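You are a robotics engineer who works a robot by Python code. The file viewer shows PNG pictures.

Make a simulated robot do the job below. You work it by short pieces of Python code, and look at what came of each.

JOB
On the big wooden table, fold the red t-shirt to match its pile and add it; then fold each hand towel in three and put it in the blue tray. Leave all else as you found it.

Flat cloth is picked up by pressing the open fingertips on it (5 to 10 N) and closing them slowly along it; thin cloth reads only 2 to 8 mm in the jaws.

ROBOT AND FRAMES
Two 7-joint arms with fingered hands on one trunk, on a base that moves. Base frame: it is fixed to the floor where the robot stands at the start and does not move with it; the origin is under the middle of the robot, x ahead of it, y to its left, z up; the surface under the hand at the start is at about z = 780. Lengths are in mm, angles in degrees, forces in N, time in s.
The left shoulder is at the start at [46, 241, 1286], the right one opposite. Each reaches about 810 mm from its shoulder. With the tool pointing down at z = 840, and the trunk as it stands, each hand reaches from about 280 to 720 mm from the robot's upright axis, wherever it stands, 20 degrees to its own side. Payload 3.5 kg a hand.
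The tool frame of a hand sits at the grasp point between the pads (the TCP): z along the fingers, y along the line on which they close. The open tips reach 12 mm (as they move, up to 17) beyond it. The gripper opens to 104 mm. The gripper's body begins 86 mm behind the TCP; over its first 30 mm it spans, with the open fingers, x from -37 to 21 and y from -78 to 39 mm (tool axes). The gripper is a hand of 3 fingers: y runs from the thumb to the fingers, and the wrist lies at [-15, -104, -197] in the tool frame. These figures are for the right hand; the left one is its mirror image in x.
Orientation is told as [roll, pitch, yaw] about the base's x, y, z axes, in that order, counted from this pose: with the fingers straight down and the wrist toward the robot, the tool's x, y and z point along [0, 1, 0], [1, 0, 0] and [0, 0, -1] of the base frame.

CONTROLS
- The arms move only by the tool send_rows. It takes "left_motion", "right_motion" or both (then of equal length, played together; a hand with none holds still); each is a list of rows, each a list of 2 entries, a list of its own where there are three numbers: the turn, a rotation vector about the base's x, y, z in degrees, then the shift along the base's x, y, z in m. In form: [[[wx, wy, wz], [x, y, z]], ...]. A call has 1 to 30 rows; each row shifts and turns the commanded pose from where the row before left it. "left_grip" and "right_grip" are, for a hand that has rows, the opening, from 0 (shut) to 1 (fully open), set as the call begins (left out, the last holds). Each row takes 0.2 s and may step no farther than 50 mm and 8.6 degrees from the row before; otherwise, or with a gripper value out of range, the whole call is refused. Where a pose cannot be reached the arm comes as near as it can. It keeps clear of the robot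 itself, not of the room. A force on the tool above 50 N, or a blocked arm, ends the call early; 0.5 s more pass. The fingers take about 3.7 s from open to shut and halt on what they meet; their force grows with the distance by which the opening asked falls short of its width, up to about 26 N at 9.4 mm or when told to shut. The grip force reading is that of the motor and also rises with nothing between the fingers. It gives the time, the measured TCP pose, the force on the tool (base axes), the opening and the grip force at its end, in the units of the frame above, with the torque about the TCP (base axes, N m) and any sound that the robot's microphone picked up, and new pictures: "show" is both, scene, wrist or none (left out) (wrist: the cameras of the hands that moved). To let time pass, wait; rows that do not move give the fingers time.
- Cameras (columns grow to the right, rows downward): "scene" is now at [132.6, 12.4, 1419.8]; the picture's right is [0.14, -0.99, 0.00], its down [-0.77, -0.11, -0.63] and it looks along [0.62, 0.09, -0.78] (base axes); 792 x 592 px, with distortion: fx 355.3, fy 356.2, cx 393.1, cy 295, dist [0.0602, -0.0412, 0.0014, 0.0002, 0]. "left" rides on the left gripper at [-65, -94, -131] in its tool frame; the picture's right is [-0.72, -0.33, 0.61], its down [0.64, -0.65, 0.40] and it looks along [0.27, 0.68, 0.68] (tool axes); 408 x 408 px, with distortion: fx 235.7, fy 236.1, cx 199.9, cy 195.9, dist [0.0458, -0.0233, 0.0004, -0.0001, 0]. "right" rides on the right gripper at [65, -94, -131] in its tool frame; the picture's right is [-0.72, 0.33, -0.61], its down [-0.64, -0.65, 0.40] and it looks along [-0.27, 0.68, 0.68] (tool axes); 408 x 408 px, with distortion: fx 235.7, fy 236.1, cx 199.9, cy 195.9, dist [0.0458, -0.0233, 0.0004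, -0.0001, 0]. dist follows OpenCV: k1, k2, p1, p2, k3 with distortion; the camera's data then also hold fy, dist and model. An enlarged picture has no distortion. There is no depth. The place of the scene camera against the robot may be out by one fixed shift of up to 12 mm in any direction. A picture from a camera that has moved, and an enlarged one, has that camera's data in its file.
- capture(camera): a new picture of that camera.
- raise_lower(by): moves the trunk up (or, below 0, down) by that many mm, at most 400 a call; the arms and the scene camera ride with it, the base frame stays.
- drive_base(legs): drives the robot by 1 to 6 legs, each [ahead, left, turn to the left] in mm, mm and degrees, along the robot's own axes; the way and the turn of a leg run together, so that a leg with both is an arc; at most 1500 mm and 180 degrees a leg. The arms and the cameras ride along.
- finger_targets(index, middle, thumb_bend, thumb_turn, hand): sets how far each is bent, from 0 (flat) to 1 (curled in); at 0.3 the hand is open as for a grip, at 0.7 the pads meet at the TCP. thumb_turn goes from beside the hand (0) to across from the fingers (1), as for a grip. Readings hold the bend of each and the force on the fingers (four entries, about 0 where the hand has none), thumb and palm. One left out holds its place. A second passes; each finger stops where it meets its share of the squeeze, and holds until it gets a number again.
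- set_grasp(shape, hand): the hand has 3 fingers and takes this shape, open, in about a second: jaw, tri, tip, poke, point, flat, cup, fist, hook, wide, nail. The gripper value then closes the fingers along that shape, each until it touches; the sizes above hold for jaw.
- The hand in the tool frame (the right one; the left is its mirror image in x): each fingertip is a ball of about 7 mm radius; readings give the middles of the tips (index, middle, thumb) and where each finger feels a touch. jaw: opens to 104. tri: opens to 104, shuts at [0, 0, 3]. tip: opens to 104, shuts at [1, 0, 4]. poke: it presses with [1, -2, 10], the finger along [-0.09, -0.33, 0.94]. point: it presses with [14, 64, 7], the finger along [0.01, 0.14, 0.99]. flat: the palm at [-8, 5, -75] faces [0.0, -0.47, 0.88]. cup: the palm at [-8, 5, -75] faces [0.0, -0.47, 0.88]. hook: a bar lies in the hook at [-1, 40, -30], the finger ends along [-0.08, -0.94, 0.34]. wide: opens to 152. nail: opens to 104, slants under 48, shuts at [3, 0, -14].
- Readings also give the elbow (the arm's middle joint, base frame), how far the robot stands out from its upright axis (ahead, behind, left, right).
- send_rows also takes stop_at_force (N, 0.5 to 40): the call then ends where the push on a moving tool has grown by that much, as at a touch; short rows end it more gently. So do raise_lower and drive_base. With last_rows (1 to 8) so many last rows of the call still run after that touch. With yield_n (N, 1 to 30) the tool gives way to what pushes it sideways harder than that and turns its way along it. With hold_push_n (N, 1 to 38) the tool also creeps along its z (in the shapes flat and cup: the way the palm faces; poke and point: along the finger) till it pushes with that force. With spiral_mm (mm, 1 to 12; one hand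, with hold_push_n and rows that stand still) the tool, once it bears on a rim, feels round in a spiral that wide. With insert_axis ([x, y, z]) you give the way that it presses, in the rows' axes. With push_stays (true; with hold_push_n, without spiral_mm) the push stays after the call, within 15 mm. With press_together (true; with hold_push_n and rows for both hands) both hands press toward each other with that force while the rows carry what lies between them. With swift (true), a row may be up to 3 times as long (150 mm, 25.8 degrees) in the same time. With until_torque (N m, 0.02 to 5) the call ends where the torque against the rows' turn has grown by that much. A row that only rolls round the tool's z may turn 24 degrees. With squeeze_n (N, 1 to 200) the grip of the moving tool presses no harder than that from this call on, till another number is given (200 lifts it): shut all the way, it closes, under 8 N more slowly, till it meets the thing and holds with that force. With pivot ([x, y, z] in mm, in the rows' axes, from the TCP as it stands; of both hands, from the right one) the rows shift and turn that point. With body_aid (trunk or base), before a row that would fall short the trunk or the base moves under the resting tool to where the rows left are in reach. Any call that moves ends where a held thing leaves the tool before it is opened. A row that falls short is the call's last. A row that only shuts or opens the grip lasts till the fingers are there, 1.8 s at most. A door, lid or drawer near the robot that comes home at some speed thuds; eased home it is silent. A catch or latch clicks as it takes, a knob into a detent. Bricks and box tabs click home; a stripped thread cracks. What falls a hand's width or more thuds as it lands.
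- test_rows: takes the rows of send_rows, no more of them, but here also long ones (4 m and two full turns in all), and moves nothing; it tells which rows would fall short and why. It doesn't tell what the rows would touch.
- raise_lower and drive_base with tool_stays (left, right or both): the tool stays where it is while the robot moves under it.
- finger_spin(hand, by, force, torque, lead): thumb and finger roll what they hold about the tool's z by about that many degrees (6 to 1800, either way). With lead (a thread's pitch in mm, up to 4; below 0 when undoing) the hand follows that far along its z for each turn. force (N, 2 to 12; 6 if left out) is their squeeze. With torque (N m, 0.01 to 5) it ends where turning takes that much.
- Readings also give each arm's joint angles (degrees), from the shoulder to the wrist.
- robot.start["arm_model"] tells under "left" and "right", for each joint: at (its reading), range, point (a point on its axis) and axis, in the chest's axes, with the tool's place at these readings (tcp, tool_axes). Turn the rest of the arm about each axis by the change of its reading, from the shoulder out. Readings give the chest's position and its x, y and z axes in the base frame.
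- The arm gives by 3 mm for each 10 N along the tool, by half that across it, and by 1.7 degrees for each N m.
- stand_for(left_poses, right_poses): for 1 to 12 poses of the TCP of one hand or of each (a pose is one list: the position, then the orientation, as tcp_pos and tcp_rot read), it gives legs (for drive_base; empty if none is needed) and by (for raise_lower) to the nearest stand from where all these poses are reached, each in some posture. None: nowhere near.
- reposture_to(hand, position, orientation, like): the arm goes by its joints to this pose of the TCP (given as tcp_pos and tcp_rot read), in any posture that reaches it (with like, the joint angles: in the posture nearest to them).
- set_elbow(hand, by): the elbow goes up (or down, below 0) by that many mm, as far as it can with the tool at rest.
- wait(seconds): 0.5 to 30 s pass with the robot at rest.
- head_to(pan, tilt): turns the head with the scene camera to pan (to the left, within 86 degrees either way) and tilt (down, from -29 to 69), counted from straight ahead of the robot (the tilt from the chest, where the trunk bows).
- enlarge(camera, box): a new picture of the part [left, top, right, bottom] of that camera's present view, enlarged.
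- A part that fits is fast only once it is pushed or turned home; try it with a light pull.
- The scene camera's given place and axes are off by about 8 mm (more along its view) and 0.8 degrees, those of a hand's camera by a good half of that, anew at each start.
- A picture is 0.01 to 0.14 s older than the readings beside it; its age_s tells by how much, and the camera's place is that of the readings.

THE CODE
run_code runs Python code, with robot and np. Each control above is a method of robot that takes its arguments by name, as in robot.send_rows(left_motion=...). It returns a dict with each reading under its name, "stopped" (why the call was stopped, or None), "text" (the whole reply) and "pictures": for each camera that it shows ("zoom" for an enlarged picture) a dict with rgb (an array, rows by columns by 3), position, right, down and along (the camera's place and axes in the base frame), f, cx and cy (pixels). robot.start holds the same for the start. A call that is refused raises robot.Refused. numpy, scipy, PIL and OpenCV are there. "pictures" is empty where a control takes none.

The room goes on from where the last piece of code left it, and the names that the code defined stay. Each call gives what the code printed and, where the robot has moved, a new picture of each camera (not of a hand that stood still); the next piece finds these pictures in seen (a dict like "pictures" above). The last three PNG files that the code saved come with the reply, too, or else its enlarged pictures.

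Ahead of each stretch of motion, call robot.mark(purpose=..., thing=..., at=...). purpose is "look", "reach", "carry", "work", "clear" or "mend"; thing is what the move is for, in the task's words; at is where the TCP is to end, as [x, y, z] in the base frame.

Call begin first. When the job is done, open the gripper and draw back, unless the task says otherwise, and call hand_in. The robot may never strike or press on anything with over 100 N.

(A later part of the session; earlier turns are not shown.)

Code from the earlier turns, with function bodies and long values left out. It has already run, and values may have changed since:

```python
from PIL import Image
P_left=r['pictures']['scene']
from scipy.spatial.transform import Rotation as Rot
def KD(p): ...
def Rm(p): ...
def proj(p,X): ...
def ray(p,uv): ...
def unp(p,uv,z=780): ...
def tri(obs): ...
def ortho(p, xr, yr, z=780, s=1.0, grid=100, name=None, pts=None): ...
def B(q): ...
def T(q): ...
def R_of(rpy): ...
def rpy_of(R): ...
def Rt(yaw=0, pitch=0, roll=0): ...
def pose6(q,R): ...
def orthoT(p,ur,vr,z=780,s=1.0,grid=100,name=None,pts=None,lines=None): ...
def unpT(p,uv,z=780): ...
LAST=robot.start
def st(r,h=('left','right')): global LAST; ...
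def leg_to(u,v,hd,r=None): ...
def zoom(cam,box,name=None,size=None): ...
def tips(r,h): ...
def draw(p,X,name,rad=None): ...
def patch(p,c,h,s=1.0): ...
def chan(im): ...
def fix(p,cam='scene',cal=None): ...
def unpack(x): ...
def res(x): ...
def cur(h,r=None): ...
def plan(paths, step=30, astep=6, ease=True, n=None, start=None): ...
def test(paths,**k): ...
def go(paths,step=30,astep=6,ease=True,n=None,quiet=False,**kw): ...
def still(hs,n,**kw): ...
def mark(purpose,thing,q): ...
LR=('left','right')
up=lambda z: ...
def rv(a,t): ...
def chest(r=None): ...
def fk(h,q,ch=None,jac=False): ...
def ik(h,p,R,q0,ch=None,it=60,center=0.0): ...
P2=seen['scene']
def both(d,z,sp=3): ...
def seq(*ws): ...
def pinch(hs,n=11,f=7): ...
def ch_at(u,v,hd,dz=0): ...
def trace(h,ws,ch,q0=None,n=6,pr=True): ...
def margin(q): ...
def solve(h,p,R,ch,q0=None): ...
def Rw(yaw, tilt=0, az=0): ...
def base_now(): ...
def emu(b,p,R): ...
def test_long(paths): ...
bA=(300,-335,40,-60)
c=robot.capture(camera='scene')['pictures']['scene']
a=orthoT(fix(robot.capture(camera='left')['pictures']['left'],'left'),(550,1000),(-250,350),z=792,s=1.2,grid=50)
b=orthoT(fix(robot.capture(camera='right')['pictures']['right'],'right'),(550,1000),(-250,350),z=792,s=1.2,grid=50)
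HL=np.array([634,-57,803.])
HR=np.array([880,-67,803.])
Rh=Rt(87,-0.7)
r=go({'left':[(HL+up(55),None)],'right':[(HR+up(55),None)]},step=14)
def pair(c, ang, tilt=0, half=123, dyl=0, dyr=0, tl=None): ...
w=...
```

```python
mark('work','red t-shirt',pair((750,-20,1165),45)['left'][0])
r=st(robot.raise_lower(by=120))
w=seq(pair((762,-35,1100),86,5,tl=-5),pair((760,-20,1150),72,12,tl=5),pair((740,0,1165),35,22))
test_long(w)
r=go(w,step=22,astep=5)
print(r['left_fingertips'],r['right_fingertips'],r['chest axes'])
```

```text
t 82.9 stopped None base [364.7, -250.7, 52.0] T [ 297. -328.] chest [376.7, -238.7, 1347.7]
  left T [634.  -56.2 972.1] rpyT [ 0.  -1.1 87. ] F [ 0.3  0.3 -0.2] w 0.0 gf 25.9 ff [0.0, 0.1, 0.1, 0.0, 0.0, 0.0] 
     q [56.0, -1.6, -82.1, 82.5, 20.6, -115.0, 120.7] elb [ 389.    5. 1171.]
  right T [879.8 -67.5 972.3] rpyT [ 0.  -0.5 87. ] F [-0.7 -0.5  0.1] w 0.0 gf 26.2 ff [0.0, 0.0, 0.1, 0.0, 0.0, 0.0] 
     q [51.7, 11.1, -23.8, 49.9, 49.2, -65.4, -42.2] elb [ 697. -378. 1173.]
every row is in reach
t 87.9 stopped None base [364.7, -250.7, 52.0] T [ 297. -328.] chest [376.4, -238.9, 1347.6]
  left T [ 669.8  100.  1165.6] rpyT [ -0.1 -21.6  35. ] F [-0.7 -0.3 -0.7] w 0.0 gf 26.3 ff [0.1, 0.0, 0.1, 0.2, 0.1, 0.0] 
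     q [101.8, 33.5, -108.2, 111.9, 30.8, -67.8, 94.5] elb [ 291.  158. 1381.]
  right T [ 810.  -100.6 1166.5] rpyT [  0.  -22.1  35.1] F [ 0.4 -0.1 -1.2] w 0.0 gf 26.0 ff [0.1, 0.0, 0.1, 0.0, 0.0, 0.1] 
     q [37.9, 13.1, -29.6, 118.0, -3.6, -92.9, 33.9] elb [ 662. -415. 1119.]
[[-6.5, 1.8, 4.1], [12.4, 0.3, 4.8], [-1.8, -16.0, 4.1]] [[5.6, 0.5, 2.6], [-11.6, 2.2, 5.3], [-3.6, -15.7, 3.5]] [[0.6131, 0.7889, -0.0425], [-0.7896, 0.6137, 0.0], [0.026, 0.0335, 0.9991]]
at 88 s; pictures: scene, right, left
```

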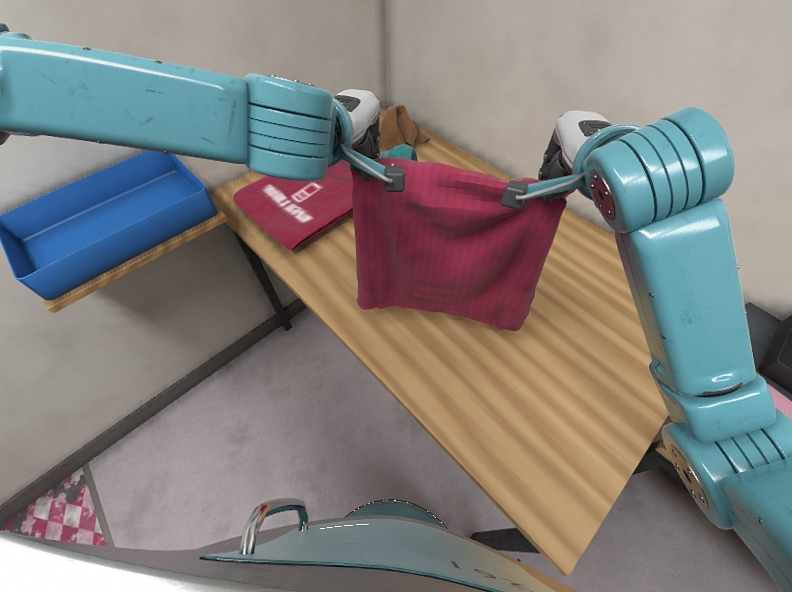

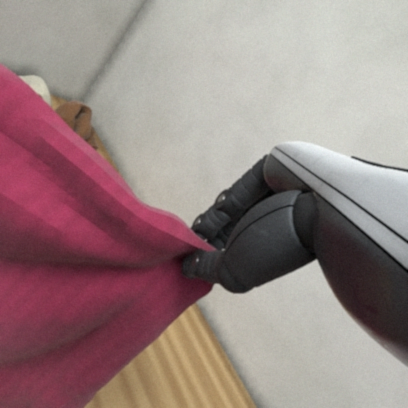

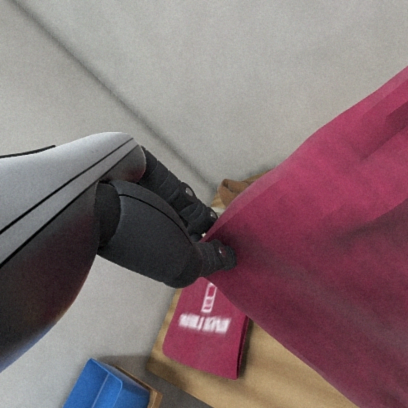

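```python
P6=fix(seen['scene'])
Zt=fix(zoom('scene',[0,130,250,330],'z1.png'))
zoom('scene',[320,120,600,350],'z2.png')
mark('carry','red t-shirt',[970,638,1140])
r=st(robot.set_elbow(hand='left',by=-300)); print(r['stands out'])
```

```text
t 92.4 stopped None base [364.7, -250.7, 52.0] T [ 297. -328.] chest [376.1, -238.7, 1347.3]
  left T [ 668.9  101.  1166. ] rpyT [  0.1 -21.7  35. ] F [-0.  -0.5 -0.8] w 0.0 gf 26.4 ff [0.0, 0.0, 0.0, 0.0, 0.0, 0.0] 
     q [34.6, -2.9, -19.7, 112.0, -8.1, -86.9, 14.9] elb [ 335.  -24. 1106.]
  right T [ 810.1 -100.6 1166.1] rpyT [  0.  -22.   35.2] F [-0.5  0.1 -0.8] w 0.0 gf 26.3 ff [0.0, 0.1, 0.0, 0.0, 0.0, 0.0] 
     q [37.9, 13.1, -29.4, 117.9, -3.4, -92.9, 33.8] elb [ 662. -415. 1119.]
[590.0, 240.0, 300.0, 360.0]
at 93 s; pictures: scene, z1.png, z2.png
```

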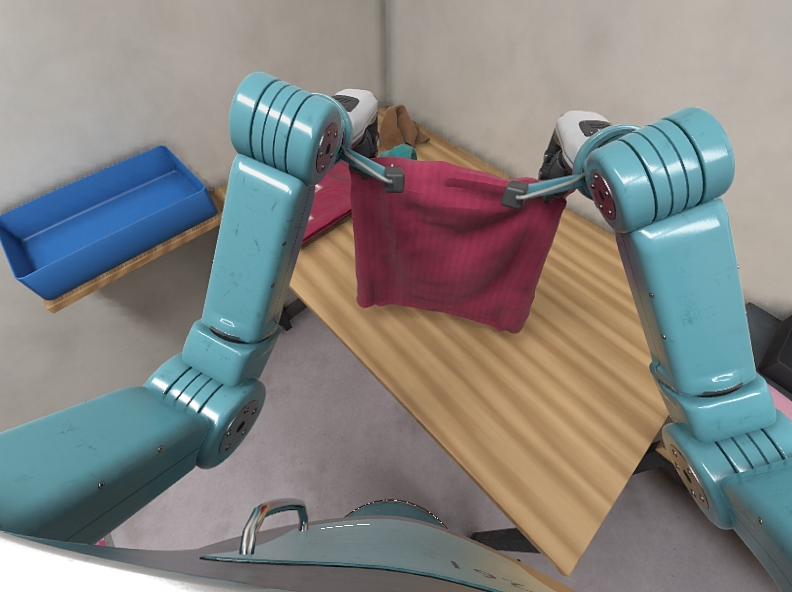

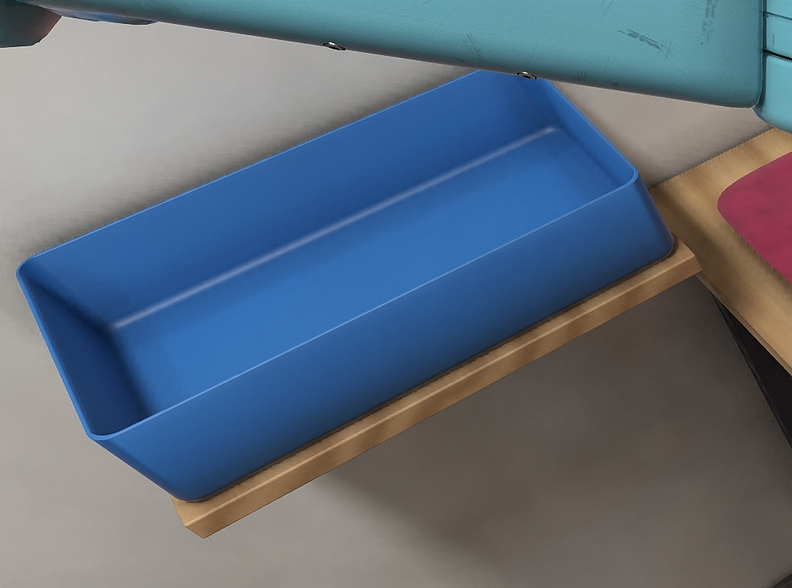

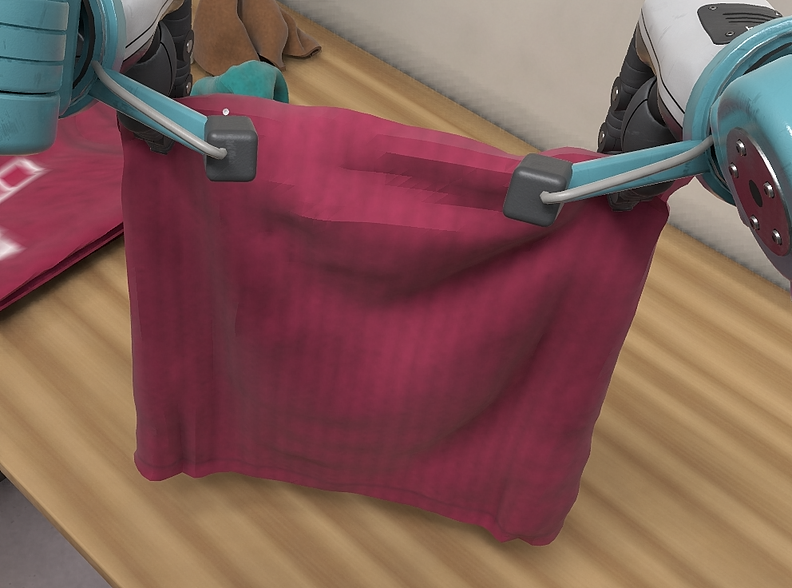

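```python
P7=fix(seen['scene']); Pc=fix(c)
X,e=tri([(P7,(163,146)),(Pc,(126,102)),(fix(P_left),(301,221))]); print('far back rim',T(X),e)
X2,e=tri([(Zt,(637,174)),(Pc,(170,148))]); print('far front rim',T(X2),e)
zr=X[2]
print('rim',unpT(Zt,[[637,174],[93,439],[17,268]],zr).tolist())
X3,e=tri([(Zt,(694,255)),(Pc,(192,180)),(fix(P2),(57,386))]); print('shelf corner',T(X3),e)
print('shelf',unpT(Zt,[[694,255],[186,523]],X3[2]).tolist(),'floor',unpT(Zt,[[553,130],[112,328]],X3[2]+3).tolist())
bB=(305,195,15,0)
pc=np.array([785,510]); 
w=seq(pair((860,440,1160),6,28,126),pair((965,516,1140),2,32,126),pair((800,511,985),2,22,126),pair((630,506,838),2,12,126))
test_long({h:[emu((305,195,15,-60),p,R) for p,R in w[h]] for h in w})
```

```text
far back rim [539.72468182 710.49269372 952.1       ] [array([ 0.1, -0.3]), array([-0.2,  0.5]), array([ 0. , -0.1])]
far front rim [544.50310867 536.8357427  929.4       ] [array([-1.7,  1.1]), array([ 0.6, -0.4])]
rim [[539.7, 504.9, 952.1], [175.2, 507.5, 952.1], [177.4, 712.1, 952.1]]
shelf corner [542.55352772 479.03393361 887.9       ] [array([-3.8, -2.2]), array([ 1.8, -0.2]), array([0.6, 1.4])]
shelf [[543.4, 474.7, 887.9], [173.9, 479.1, 887.9]] floor [[531.7, 696.5, 890.9], [188.1, 701.7, 890.9]]
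every row is in reach
at 93 s; pictures: scene
```

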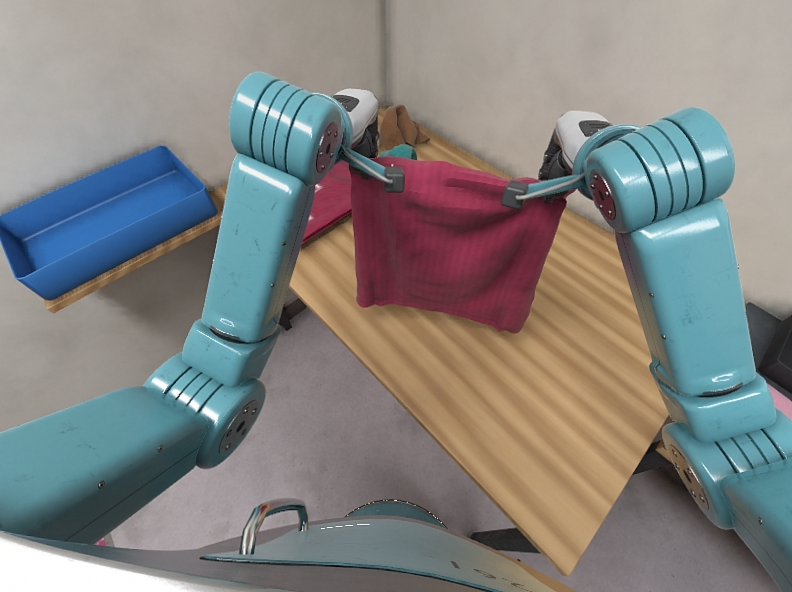

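```python
w=seq(pair((860,440,1160),6,28,126),pair((965,516,1140),2,32,126),pair((800,511,985),2,15,126),pair((630,506,838),2,-12,126))
test_long({h:[emu((305,195,15,0),p,R) for p,R in w[h]] for h in w})
r=st(robot.drive_base(legs=[leg_to(305,195,15)])); print(r['stands out'])
```

```text
every row is in reach
t 96.4 stopped None base [254.6, 259.5, 28.2] T [307. 194.] chest [266.4, 263.5, 1347.3]
  left T [ 817.9  432.  1165.8] rpyT [  0.2 -21.7  10.9] F [-0.2  0.3 -1.2] w 0.0 gf 25.9 ff [0.0, 0.0, 0.0, 0.1, 0.1, 0.0] 
     q [34.6, -2.8, -20.0, 112.0, -8.2, -86.7, 15.1] elb [ 461.  456. 1106.]
  right T [ 864.5  190.9 1166.2] rpyT [  0.1 -22.   11.1] F [-0.1  0.  -0.8] w 0.0 gf 26.0 ff [0.1, 0.0, 0.0, 0.1, 0.1, 0.0] 
     q [37.9, 13.1, -29.5, 117.9, -3.5, -92.9, 33.8] elb [ 601.  -35. 1119.]
[590.0, 240.0, 300.0, 360.0]
at 97 s; pictures: scene, right, left
```

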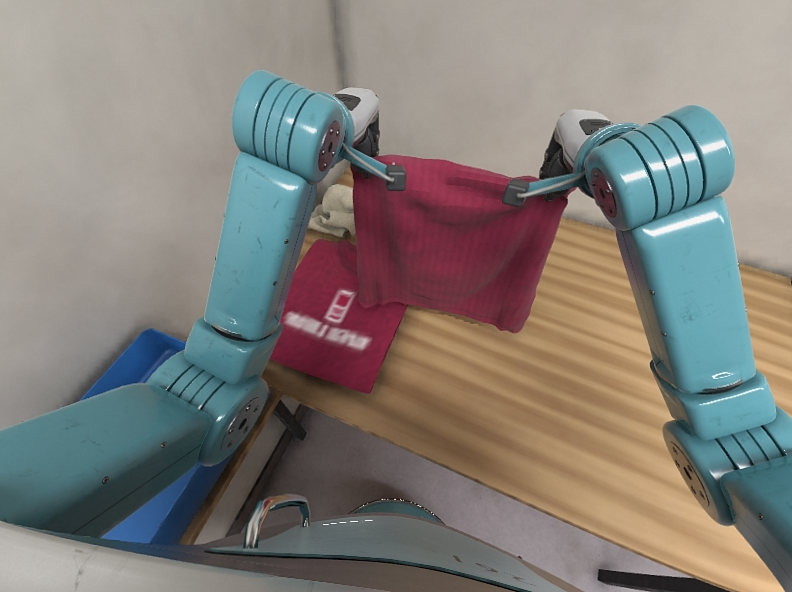

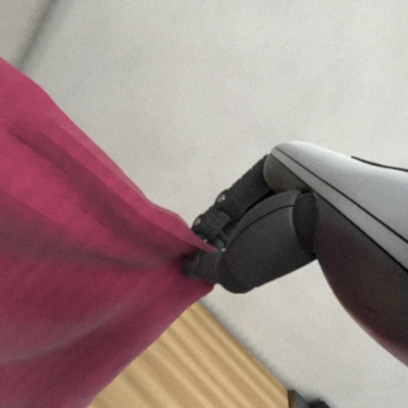

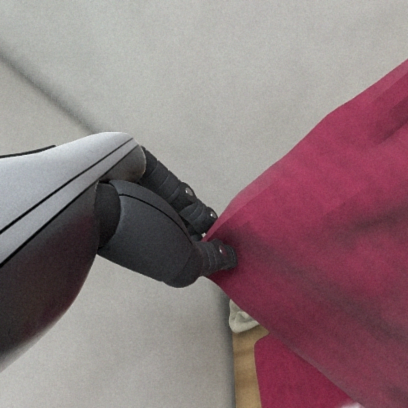

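```python
P8=fix(seen['scene'])
for z in (830,845,860,875): print(z,unpT(P8,[[361,306],[440,312],[519,331]],z).tolist())
X,e=tri([(P7,(163,146)),(Pc,(126,102)),(fix(P_left),(301,221)),(P8,(149,328))]); print('far back rim',T(X),e)
X3,e=tri([(Zt,(694,255)),(Pc,(192,180)),(P8,(283,393))]); print('shelf corner',T(X3),e)
orthoT(P8,(450,1100),(200,800),z=802,s=1.3,grid=50,name='o1.png');
zoom('scene',[80,300,330,560],'z1.png');
```

```text
830 [[778.7, 451.6, 830.0], [828.4, 290.0, 830.0], [846.3, 127.5, 830.0]]
845 [[770.5, 446.5, 845.0], [819.1, 288.8, 845.0], [836.6, 130.0, 845.0]]
860 [[762.2, 441.6, 860.0], [809.7, 287.5, 860.0], [826.8, 132.6, 860.0]]
875 [[754.1, 436.5, 875.0], [800.3, 286.3, 875.0], [817.0, 135.1, 875.0]]
far back rim [541.37211593 714.41901017 950.4       ] [array([ 0.5, -0.6]), array([0.4, 0.3]), array([-0.3, -0.4]), array([-0.3,  1.3])]
shelf corner [542.41731089 480.19645027 886.3       ] [array([-3.8, -1.4]), array([1.8, 0.2]), array([-0.1,  0.6])]
at 98 s; pictures: o1.png, z1.png
```

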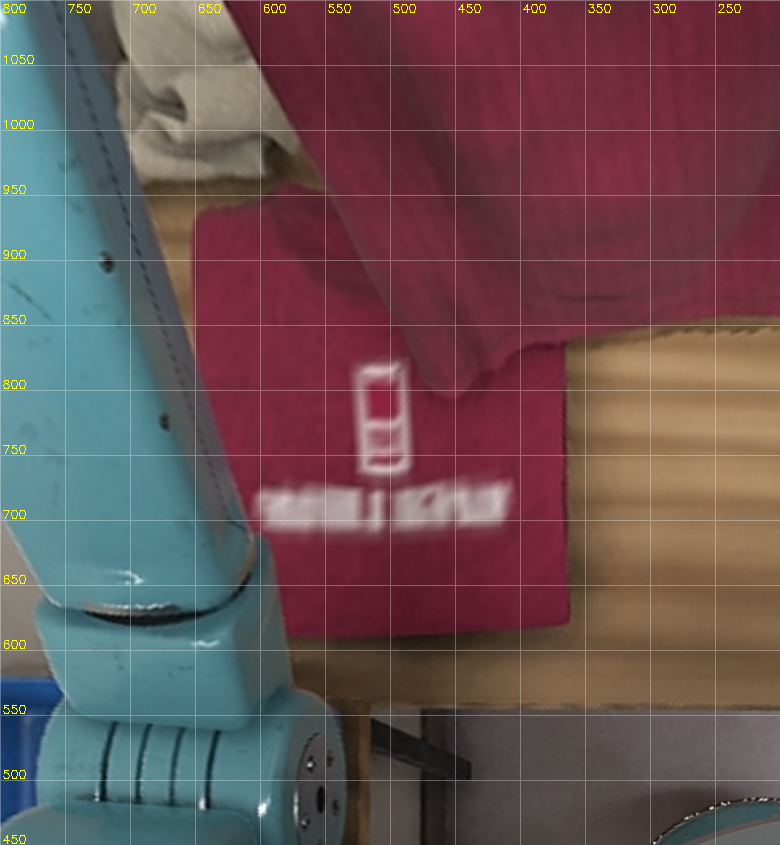

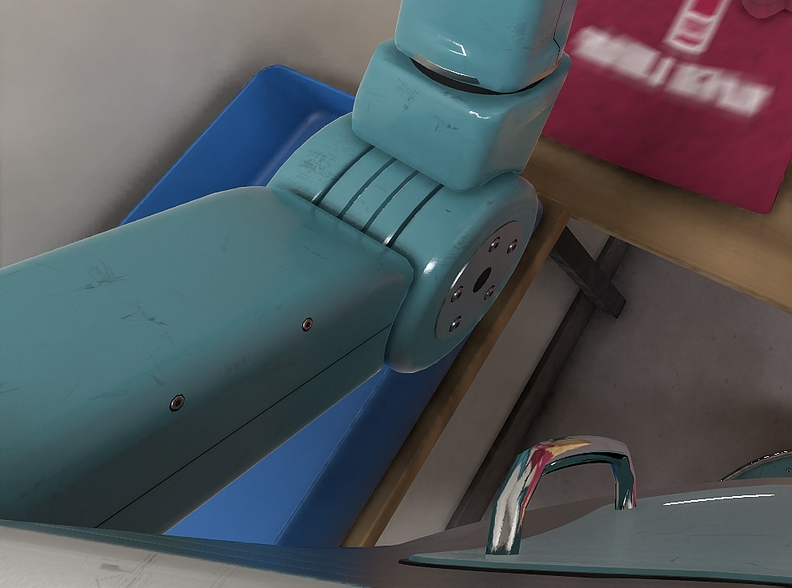

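```python
w=seq(pair((900,450,1165),5,26,125),pair((982,518,1145),2,30,125))
test_long(w)
r=go(w,step=20); print(r['stands out'])
zoom('scene',[130,130,430,400],'z1.png');
```

```text
every row is in reach
t 101.9 stopped None base [254.6, 260.0, 28.2] T [308. 194.] chest [266.2, 264.4, 1348.3]
  left T [ 978.2  643.8 1144.8] rpyT [ -0.1 -30.1   2. ] F [-0.6 -0.6 -1. ] w 0.0 gf 25.7 ff [0.0, 0.1, 0.0, 0.0, 0.0, 0.1] 
     q [64.1, 15.0, -16.8, 42.2, 42.6, -36.9, -21.5] elb [ 522.  571. 1232.]
  right T [ 986.5  394.4 1145. ] rpyT [  0.3 -29.8   1.9] F [ 0.6  0.2 -0.5] w 0.0 gf 26.1 ff [0.1, 0.0, 0.0, 0.0, 0.1, 0.1] 
     q [76.8, -15.6, -70.9, 32.6, -1.2, -60.9, 77.3] elb [ 639.  143. 1280.]
[790.0, 240.0, 380.0, 310.0]
at 103 s; pictures: scene, right, left, z1.png
```

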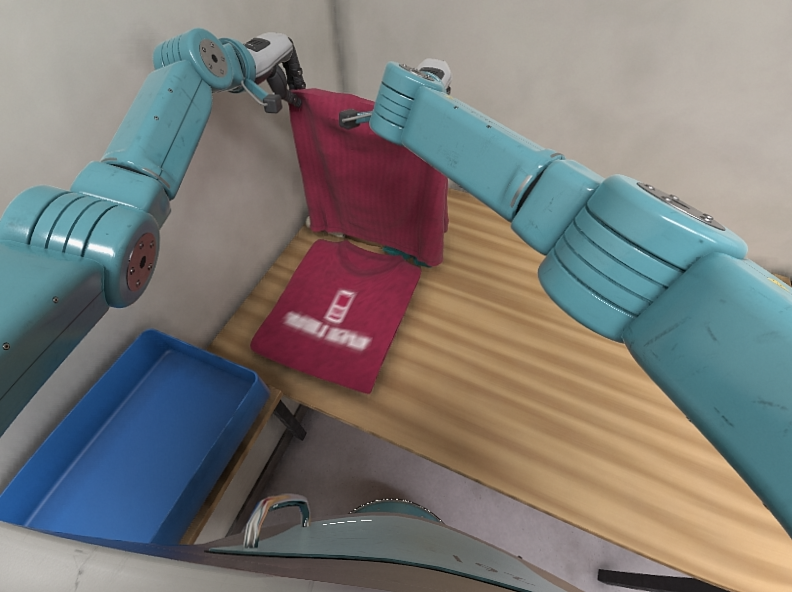

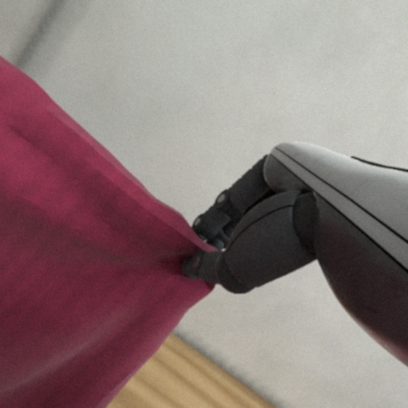

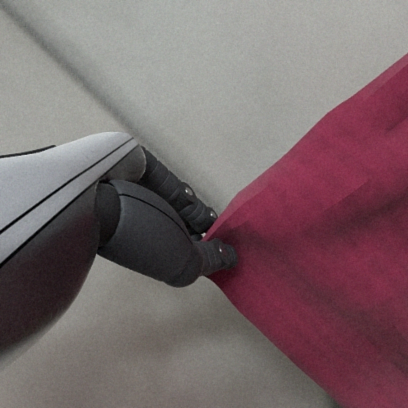

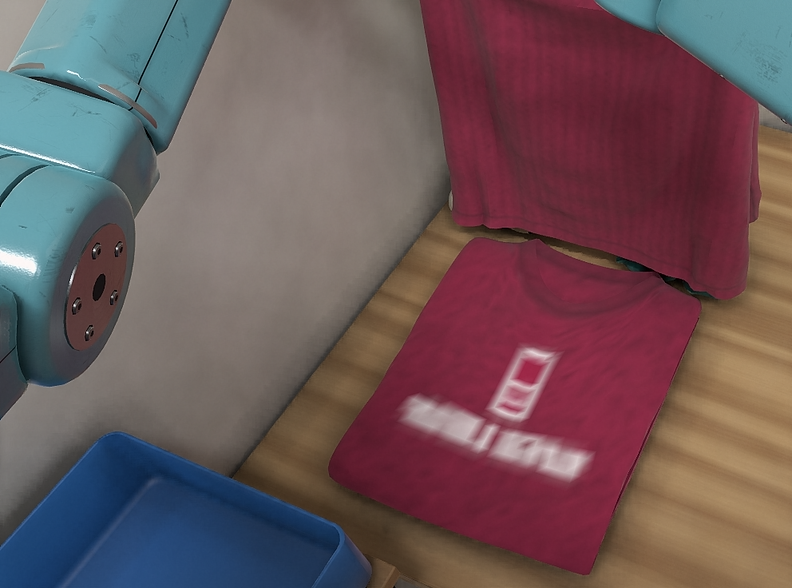

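```python
P9=fix(seen['scene']); Z9=fix(zoom('scene',[280,190,480,300],'z1.png'))
for z in (825,840,855): print(z,unpT(P9,[[302,229],[365,243],[412,259],[438,265]],z).tolist())
print('pile',unpT(P9,[[308,240],[421,266],[371,392],[253,349]],802).tolist())
X,e=tri([(Zt,(637,174)),(Pc,(170,148)),(P9,(256,374))]); print('far front rim',T(X),e)
orthoT(P9,(450,1100),(200,800),z=802,s=1.3,grid=50,name='o1.png');
```

```text
825 [[933.4, 687.1, 825.0], [950.9, 521.4, 825.0], [947.0, 397.1, 825.0], [953.0, 334.2, 825.0]]
840 [[921.7, 676.7, 840.0], [938.8, 514.8, 840.0], [935.0, 393.4, 840.0], [940.8, 332.0, 840.0]]
855 [[910.0, 666.3, 855.0], [926.7, 508.2, 855.0], [923.0, 389.6, 855.0], [928.7, 329.7, 855.0]]
pile [[923.5, 669.6, 802.0], [953.1, 374.9, 802.0], [624.6, 360.5, 802.0], [616.3, 622.4, 802.0]]
far front rim [540.58319812 511.55958197 945.2       ] [array([0.6, 2.5]), array([ 0.4, -1.3]), array([-0.7,  0.7])]
at 104 s; pictures: z1.png, o1.png
```

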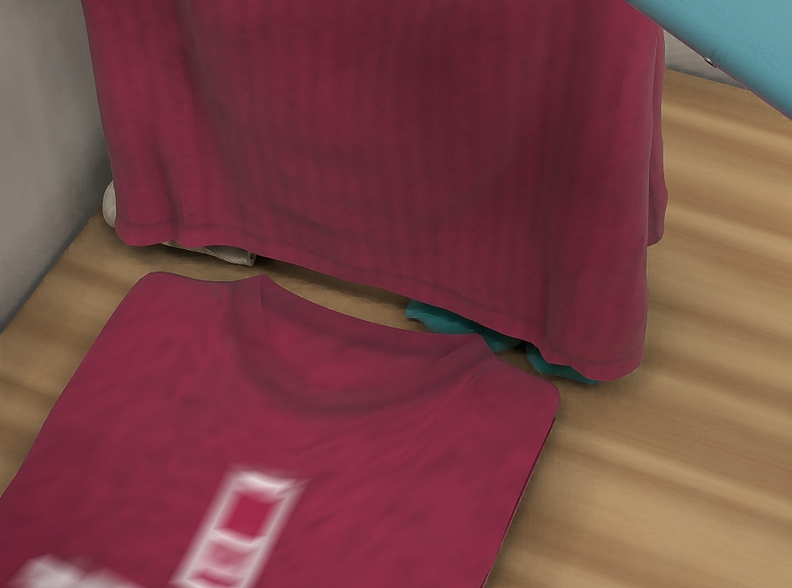

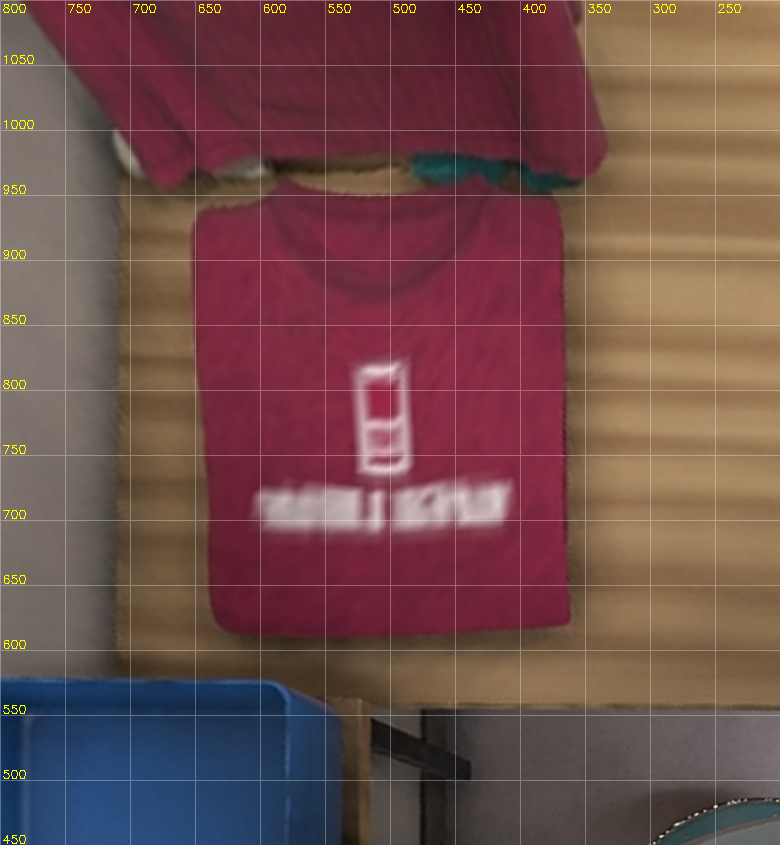

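```python
def at_u(p,uv,u):
    d=T(ray(p,uv)); o=T(p['position']); t=(u-o[0])/d[:,0]; return np.round(o+d*t[:,None])
for u in (925,945,965): print(u,at_u(Z9,[[115,236],[85,10],[643,365],[648,200],[662,40]],u).tolist())
for u in (990,1015): print(u,at_u(Z9,[[663,240],[666,200],[662,40]],u).tolist())
Zs=fix(zoom('scene',[260,70,480,290],'z1.png'))
draw(Zs,np.r_[tips(LAST,'left'),tips(LAST,'right')],'z1.png',7)
zoom('scene',[410,190,470,280],'z2.png');
```

```text
925 [[925.0, 659.0, 839.0], [925.0, 639.0, 1011.0], [925.0, 320.0, 870.0], [925.0, 333.0, 990.0], [925.0, 338.0, 1082.0]]
945 [[945.0, 676.0, 813.0], [945.0, 655.0, 992.0], [945.0, 324.0, 846.0], [945.0, 337.0, 970.0], [945.0, 342.0, 1066.0]]
965 [[965.0, 693.0, 788.0], [965.0, 671.0, 974.0], [965.0, 327.0, 821.0], [965.0, 340.0, 951.0], [965.0, 346.0, 1050.0]]
990 [[990.0, 333.0, 901.0], [990.0, 336.0, 930.0], [990.0, 351.0, 1031.0]]
1015 [[1015.0, 338.0, 875.0], [1015.0, 340.0, 906.0], [1015.0, 356.0, 1011.0]]
at 104 s; pictures: z1.png, z2.png
```

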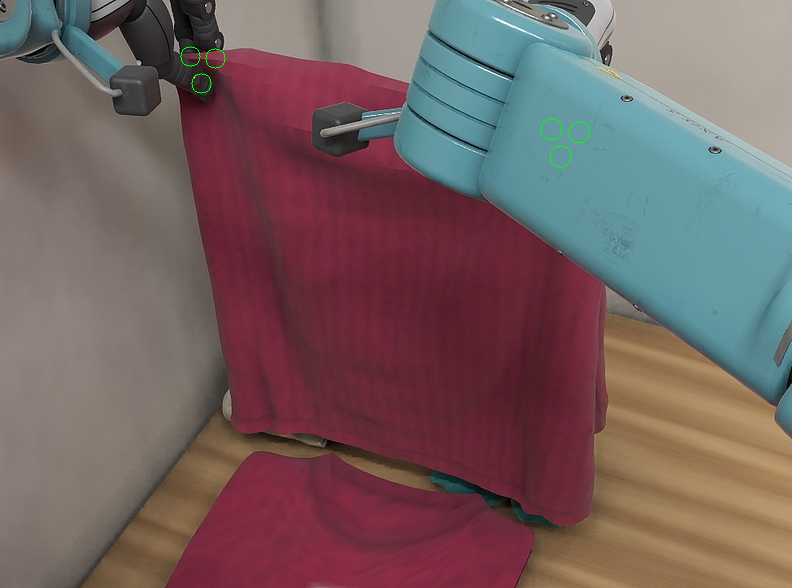

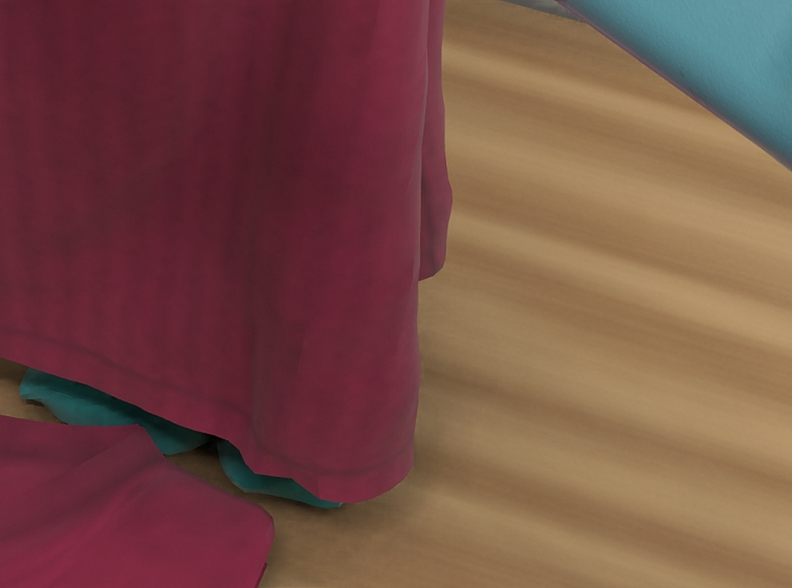

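```python
w=seq(pair((985,530,1122),2,28,125),pair((945,528,1098),2,26,125),pair((885,523,1063),2,22,125),pair((762,515,950),2,5,125),pair((690,510,890),2,-6,125))
w2=seq(pair((650,507,858),2,-12,125),pair((632,506,842),2,-12,125))
test_long({h:w[h]+w2[h] for h in w})
trace('left',w['left']+w2['left'],chest(),n=3);
r=go(w,step=18); print(r['stands out'])
zoom('scene',[130,200,460,450],'z1.png');
```

```text
right hand would fall short: row 1 (row 1: joint 2 at its end (1 is at the shoulder); short by 7.0 mm and 1.0 degrees; another posture of the arm reaches the last pose; with body_aid the robot looks for a place from which the rows are in reach)
    left [ 981.  655. 1122.] err 0 q [ 68.  14. -17.  30.  49. -33. -30.] elb [ 533.  566. 1252.]
    left [ 941.  653. 1098.] err 0 q [ 56.  20. -18.  52.  42. -40. -17.] elb [ 492.  586. 1197.]
    left [ 881.  648. 1063.] err 0 q [ 43.  26. -18.  71.  39. -47.  -8.] elb [ 439.  604. 1156.]
    left [758. 640. 950.] err 0 q [ 25.  34. -18.  84.  38. -56.  -1.] elb [ 358.  620. 1122.]
    left [686. 635. 890.] err 0 q [ 18.  37. -20.  87.  39. -60.   1.] elb [ 324.  625. 1117.]
    left [646. 632. 858.] err 0 q [ 15.  38. -22.  86.  39. -61.   2.] elb [ 308.  626. 1115.]
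    left [628. 631. 842.] err 0 q [ 11.  39. -22.  87.  39. -58.   3.] elb [ 293.  627. 1114.]
t 105.0 stopped None base [254.6, 260.0, 28.2] T [308. 194.] chest [266.2, 264.8, 1348.2]
  left T [ 979.8  655.1 1121.9] rpyT [ -0.1 -27.9   2.1] F [-0.5 -0.7 -0.6] w 0.0 gf 26.2 ff [0.1, 0.0, 0.0, 0.0, 0.0, 0.0] 
     q [67.8, 13.7, -16.4, 31.1, 47.6, -34.0, -29.7] elb [ 533.  567. 1249.]
  right T [ 988.   401.2 1128. ] rpyT [ -0.2 -28.9   2.2] F [ 0.3  0.7 -1. ] w 0.0 gf 26.0 ff [0.0, 0.0, 0.1, 0.0, 0.0, 0.0] 
     q [78.3, -23.2, -70.5, 15.9, -1.5, -52.3, 78.0] elb [ 616.  174. 1292.]
  !! left off by 375.1 ['right hand out of reach, approached as far as the arm can: row 2 (row 2: joint 2 at its end (1 is at the shoulder); short by 7.0 mm and 1.0 degrees)']
  !! right off by 378.3 ['right hand out of reach, approached as far as the arm can: row 2 (row 2: joint 2 at its end (1 is at the shoulder); short by 7.0 mm and 1.0 degrees)']
[800.0, 240.0, 380.0, 310.0]
at 106 s; pictures: scene, right, left, z1.png
```

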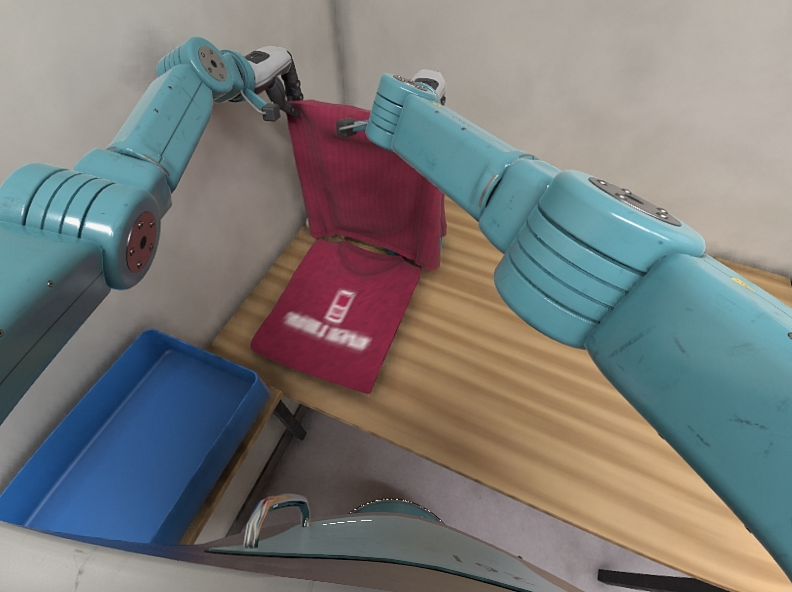

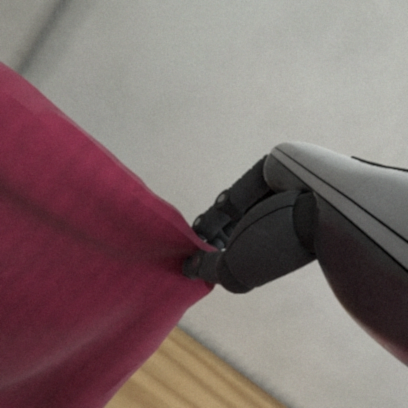

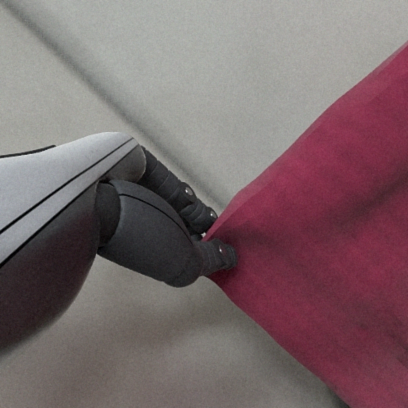

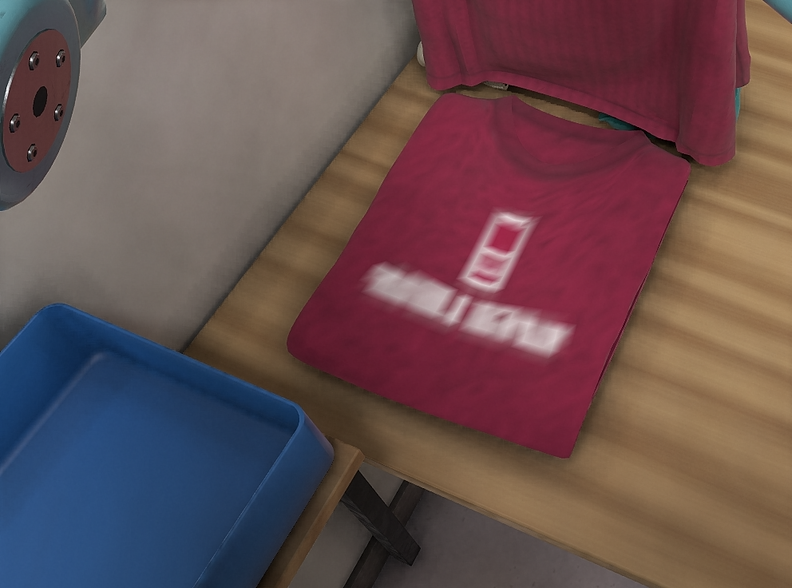

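```python
def safe(paths,**k):
    kk={a:k[a] for a in ('step','astep') if a in k}
    rows=plan(paths,**kk)
    if len(next(iter(rows.values())))>30: rows=plan(paths,step=47,astep=8.2)
    if len(next(iter(rows.values())))>30:
        rows={}
        for h,w in paths.items():
            p,R=cur(h); rr=[]
            for q,Rq in w:
                Rq=R if Rq is None else Rq
                rr.append([[float(x) for x in np.degrees(Rot.from_matrix(Rq@R.T).as_rotvec())],[float(x)/1000 for x in B(np.array(q)-p)]]); p,R=np.array(q,float),Rq
            rows[h+'_motion']=rr
    t=robot.test_rows(**rows)['text']
    if 'every row is in reach' not in t: raise RuntimeError(t)
    return go(paths,**k)
w=seq(pair((945,526,1100),2,28,125),pair((885,523,1063),2,22,125),pair((762,515,950),2,5,125),pair((690,510,890),2,-6,125))
r=safe(w,step=18); print(r['stands out'])
zoom('scene',[130,200,460,450],'z1.png');
```

```text
t 113.9 stopped None base [254.6, 260.0, 28.2] T [308. 194.] chest [266.4, 264.7, 1347.7]
  left T [686.  634.9 889.8] rpyT [0.1 5.9 2.1] F [0.7 0.2 0.4] w 0.0 gf 25.7 ff [0.0, 0.1, 0.0, 0.0, 0.1, 0.0] 
     q [16.6, 33.3, -15.1, 86.9, 36.3, -62.0, -2.0] elb [ 324.  611. 1105.]
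  right T [694.4 385.  890.7] rpyT [-0.2  6.2  2. ] F [ 0.9  0.6 -0.5] w 0.0 gf 25.9 ff [0.0, 0.0, 0.1, 0.0, 0.1, 0.1] 
     q [51.5, -8.0, -87.4, 67.0, 18.3, -83.3, 93.7] elb [ 599.   94. 1155.]
[540.0, 240.0, 470.0, 300.0]
at 115 s; pictures: scene, right, left, z1.png
```

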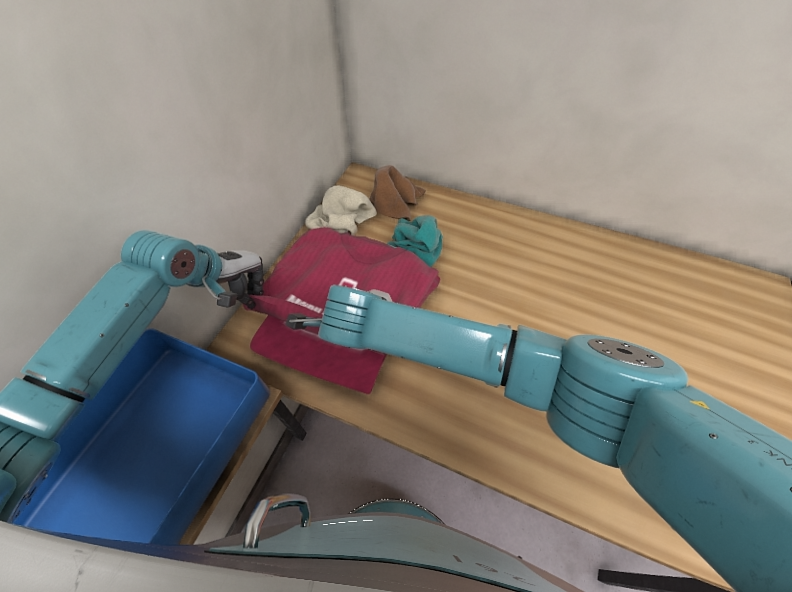

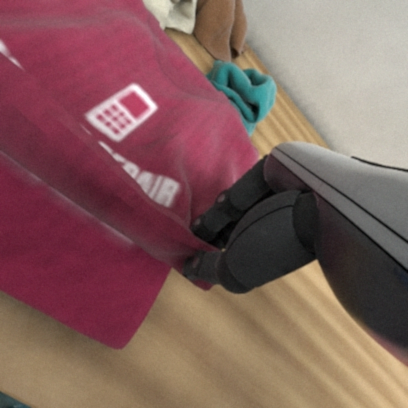

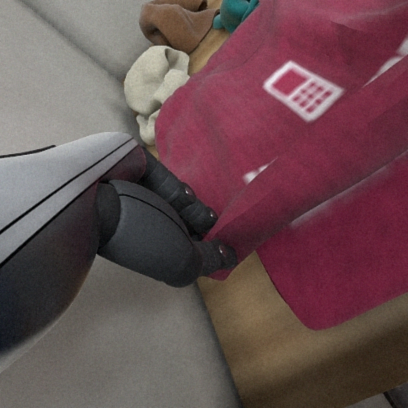

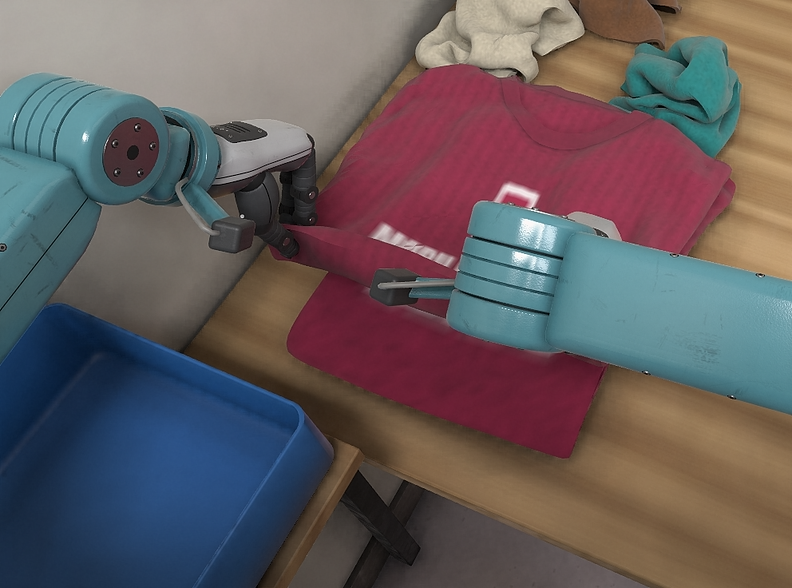

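```python
w2=seq(pair((652,507,862),2,-12,125),pair((632,506,846),2,-12,125))
r=safe(w2,step=12,stop_at_force=5)
P10=fix(robot.capture(camera='scene')['pictures']['scene'])
orthoT(P10,(450,1100),(200,800),z=828,s=1.3,grid=50,name='o1.png');
zoom('scene',[200,190,470,400],'z1.png');
```

```text
t 119.0 stopped None base [254.6, 260.0, 28.2] T [308. 194.] chest [266.3, 264.7, 1347.8]
  left T [627.8 631.7 846.7] rpyT [ 0.2 11.9  1.9] F [1.1 0.4 0.7] w 0.0 gf 26.4 ff [0.0, 0.0, 0.0, 0.0, 0.0, 0.0] 
     q [9.2, 35.3, -15.2, 88.3, 36.3, -61.5, -1.7] elb [ 290.  611. 1101.]
  right T [636.3 381.5 845.7] rpyT [ 0.2 12.   2. ] F [0.3 1.3 0.2] w 0.0 gf 26.0 ff [0.0, 0.0, 0.0, 0.2, 0.0, 0.0] 
     q [44.6, -9.1, -88.4, 65.8, 17.5, -81.2, 95.6] elb [ 573.   93. 1130.]
at 121 s; pictures: scene, right, left, o1.png, z1.png
```

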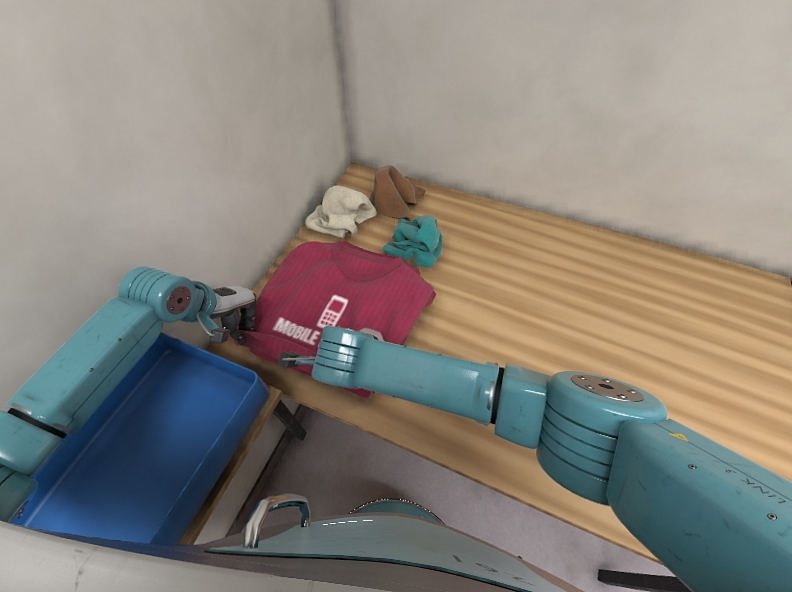

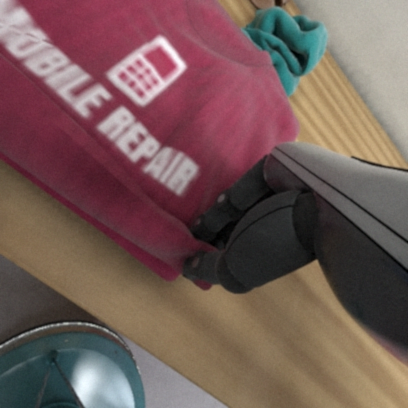

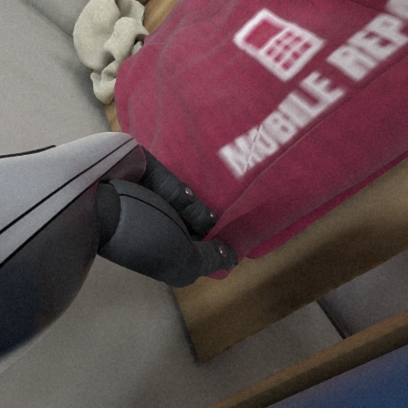

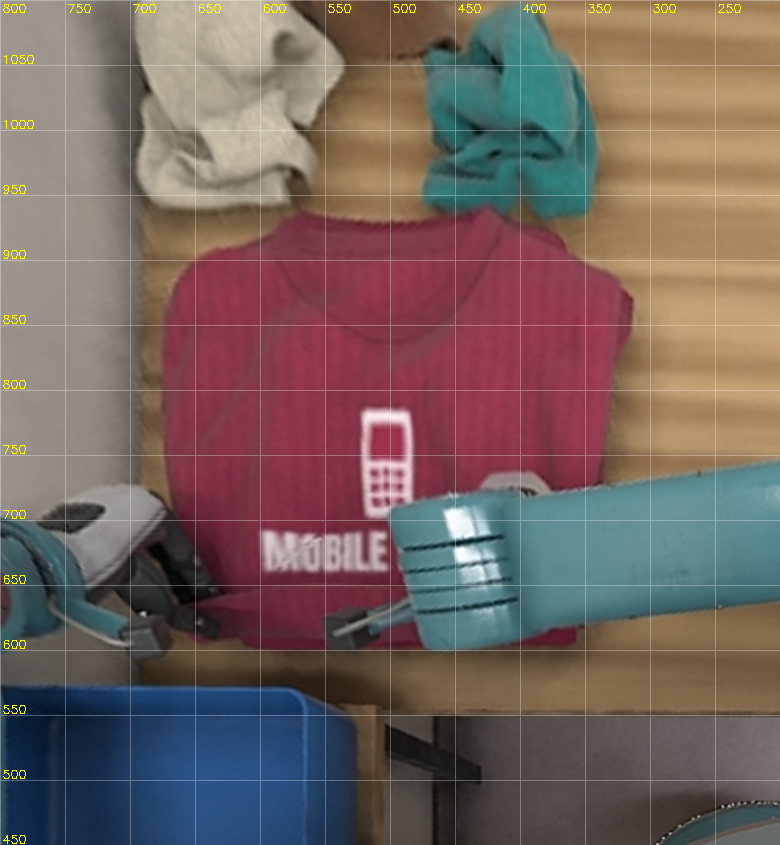

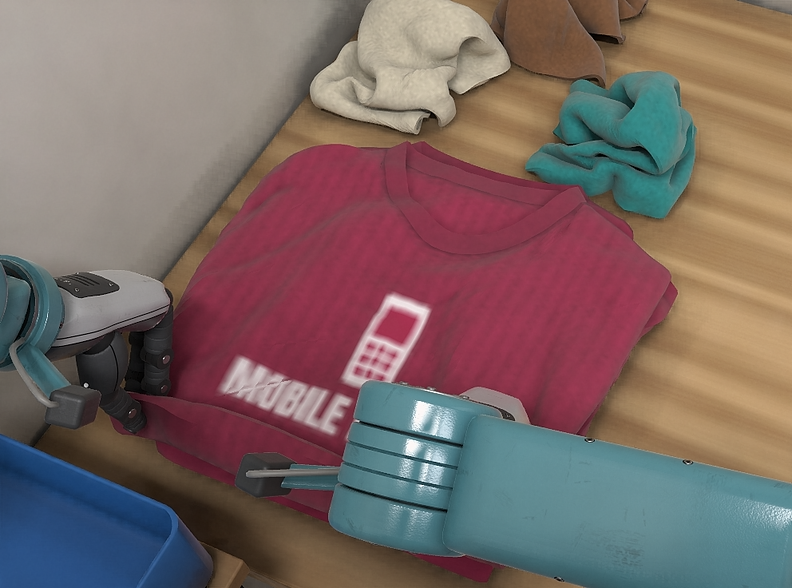

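```python
for b in [(315,-60,0,0),(300,-60,0,0)]:
    w=seq(pair((800,500,1000),2,5,125),pair((880,470,1160),2,22,125))
    w3=seq(pair((935,-30,1110),0,25,125),pair((850,-30,1040),0,15,125),pair((625,-30,822),0,-12,125),pair((610,-30,816),0,-12,125))
    test_long({h:w[h]+[emu(b,p,R) for p,R in w3[h]] for h in w})
for b in [(315,-60,0,-150),(330,-60,0,-150)]:
    test_long({'right':[emu(b,(900,-130,900),Rt(75)),emu(b,(915,-130,793),Rt(75)),emu(b,(660,-420,990),Rt(30))],'left':[emu(b,(800,250,950),Rt(-45)),emu(b,(800,250,950),Rt(-45)),emu(b,(860,-180,793),Rt(-50))]})
```

```text
every row is in reach
every row is in reach
right hand would fall short: row 2 (row 2: the arm is stretched; short by 30.0 mm and 0.0 degrees; another posture of the arm reaches the last pose; with body_aid the robot looks for a place from which the rows are in reach)
every row is in reach
at 122 s; pictures: scene
```

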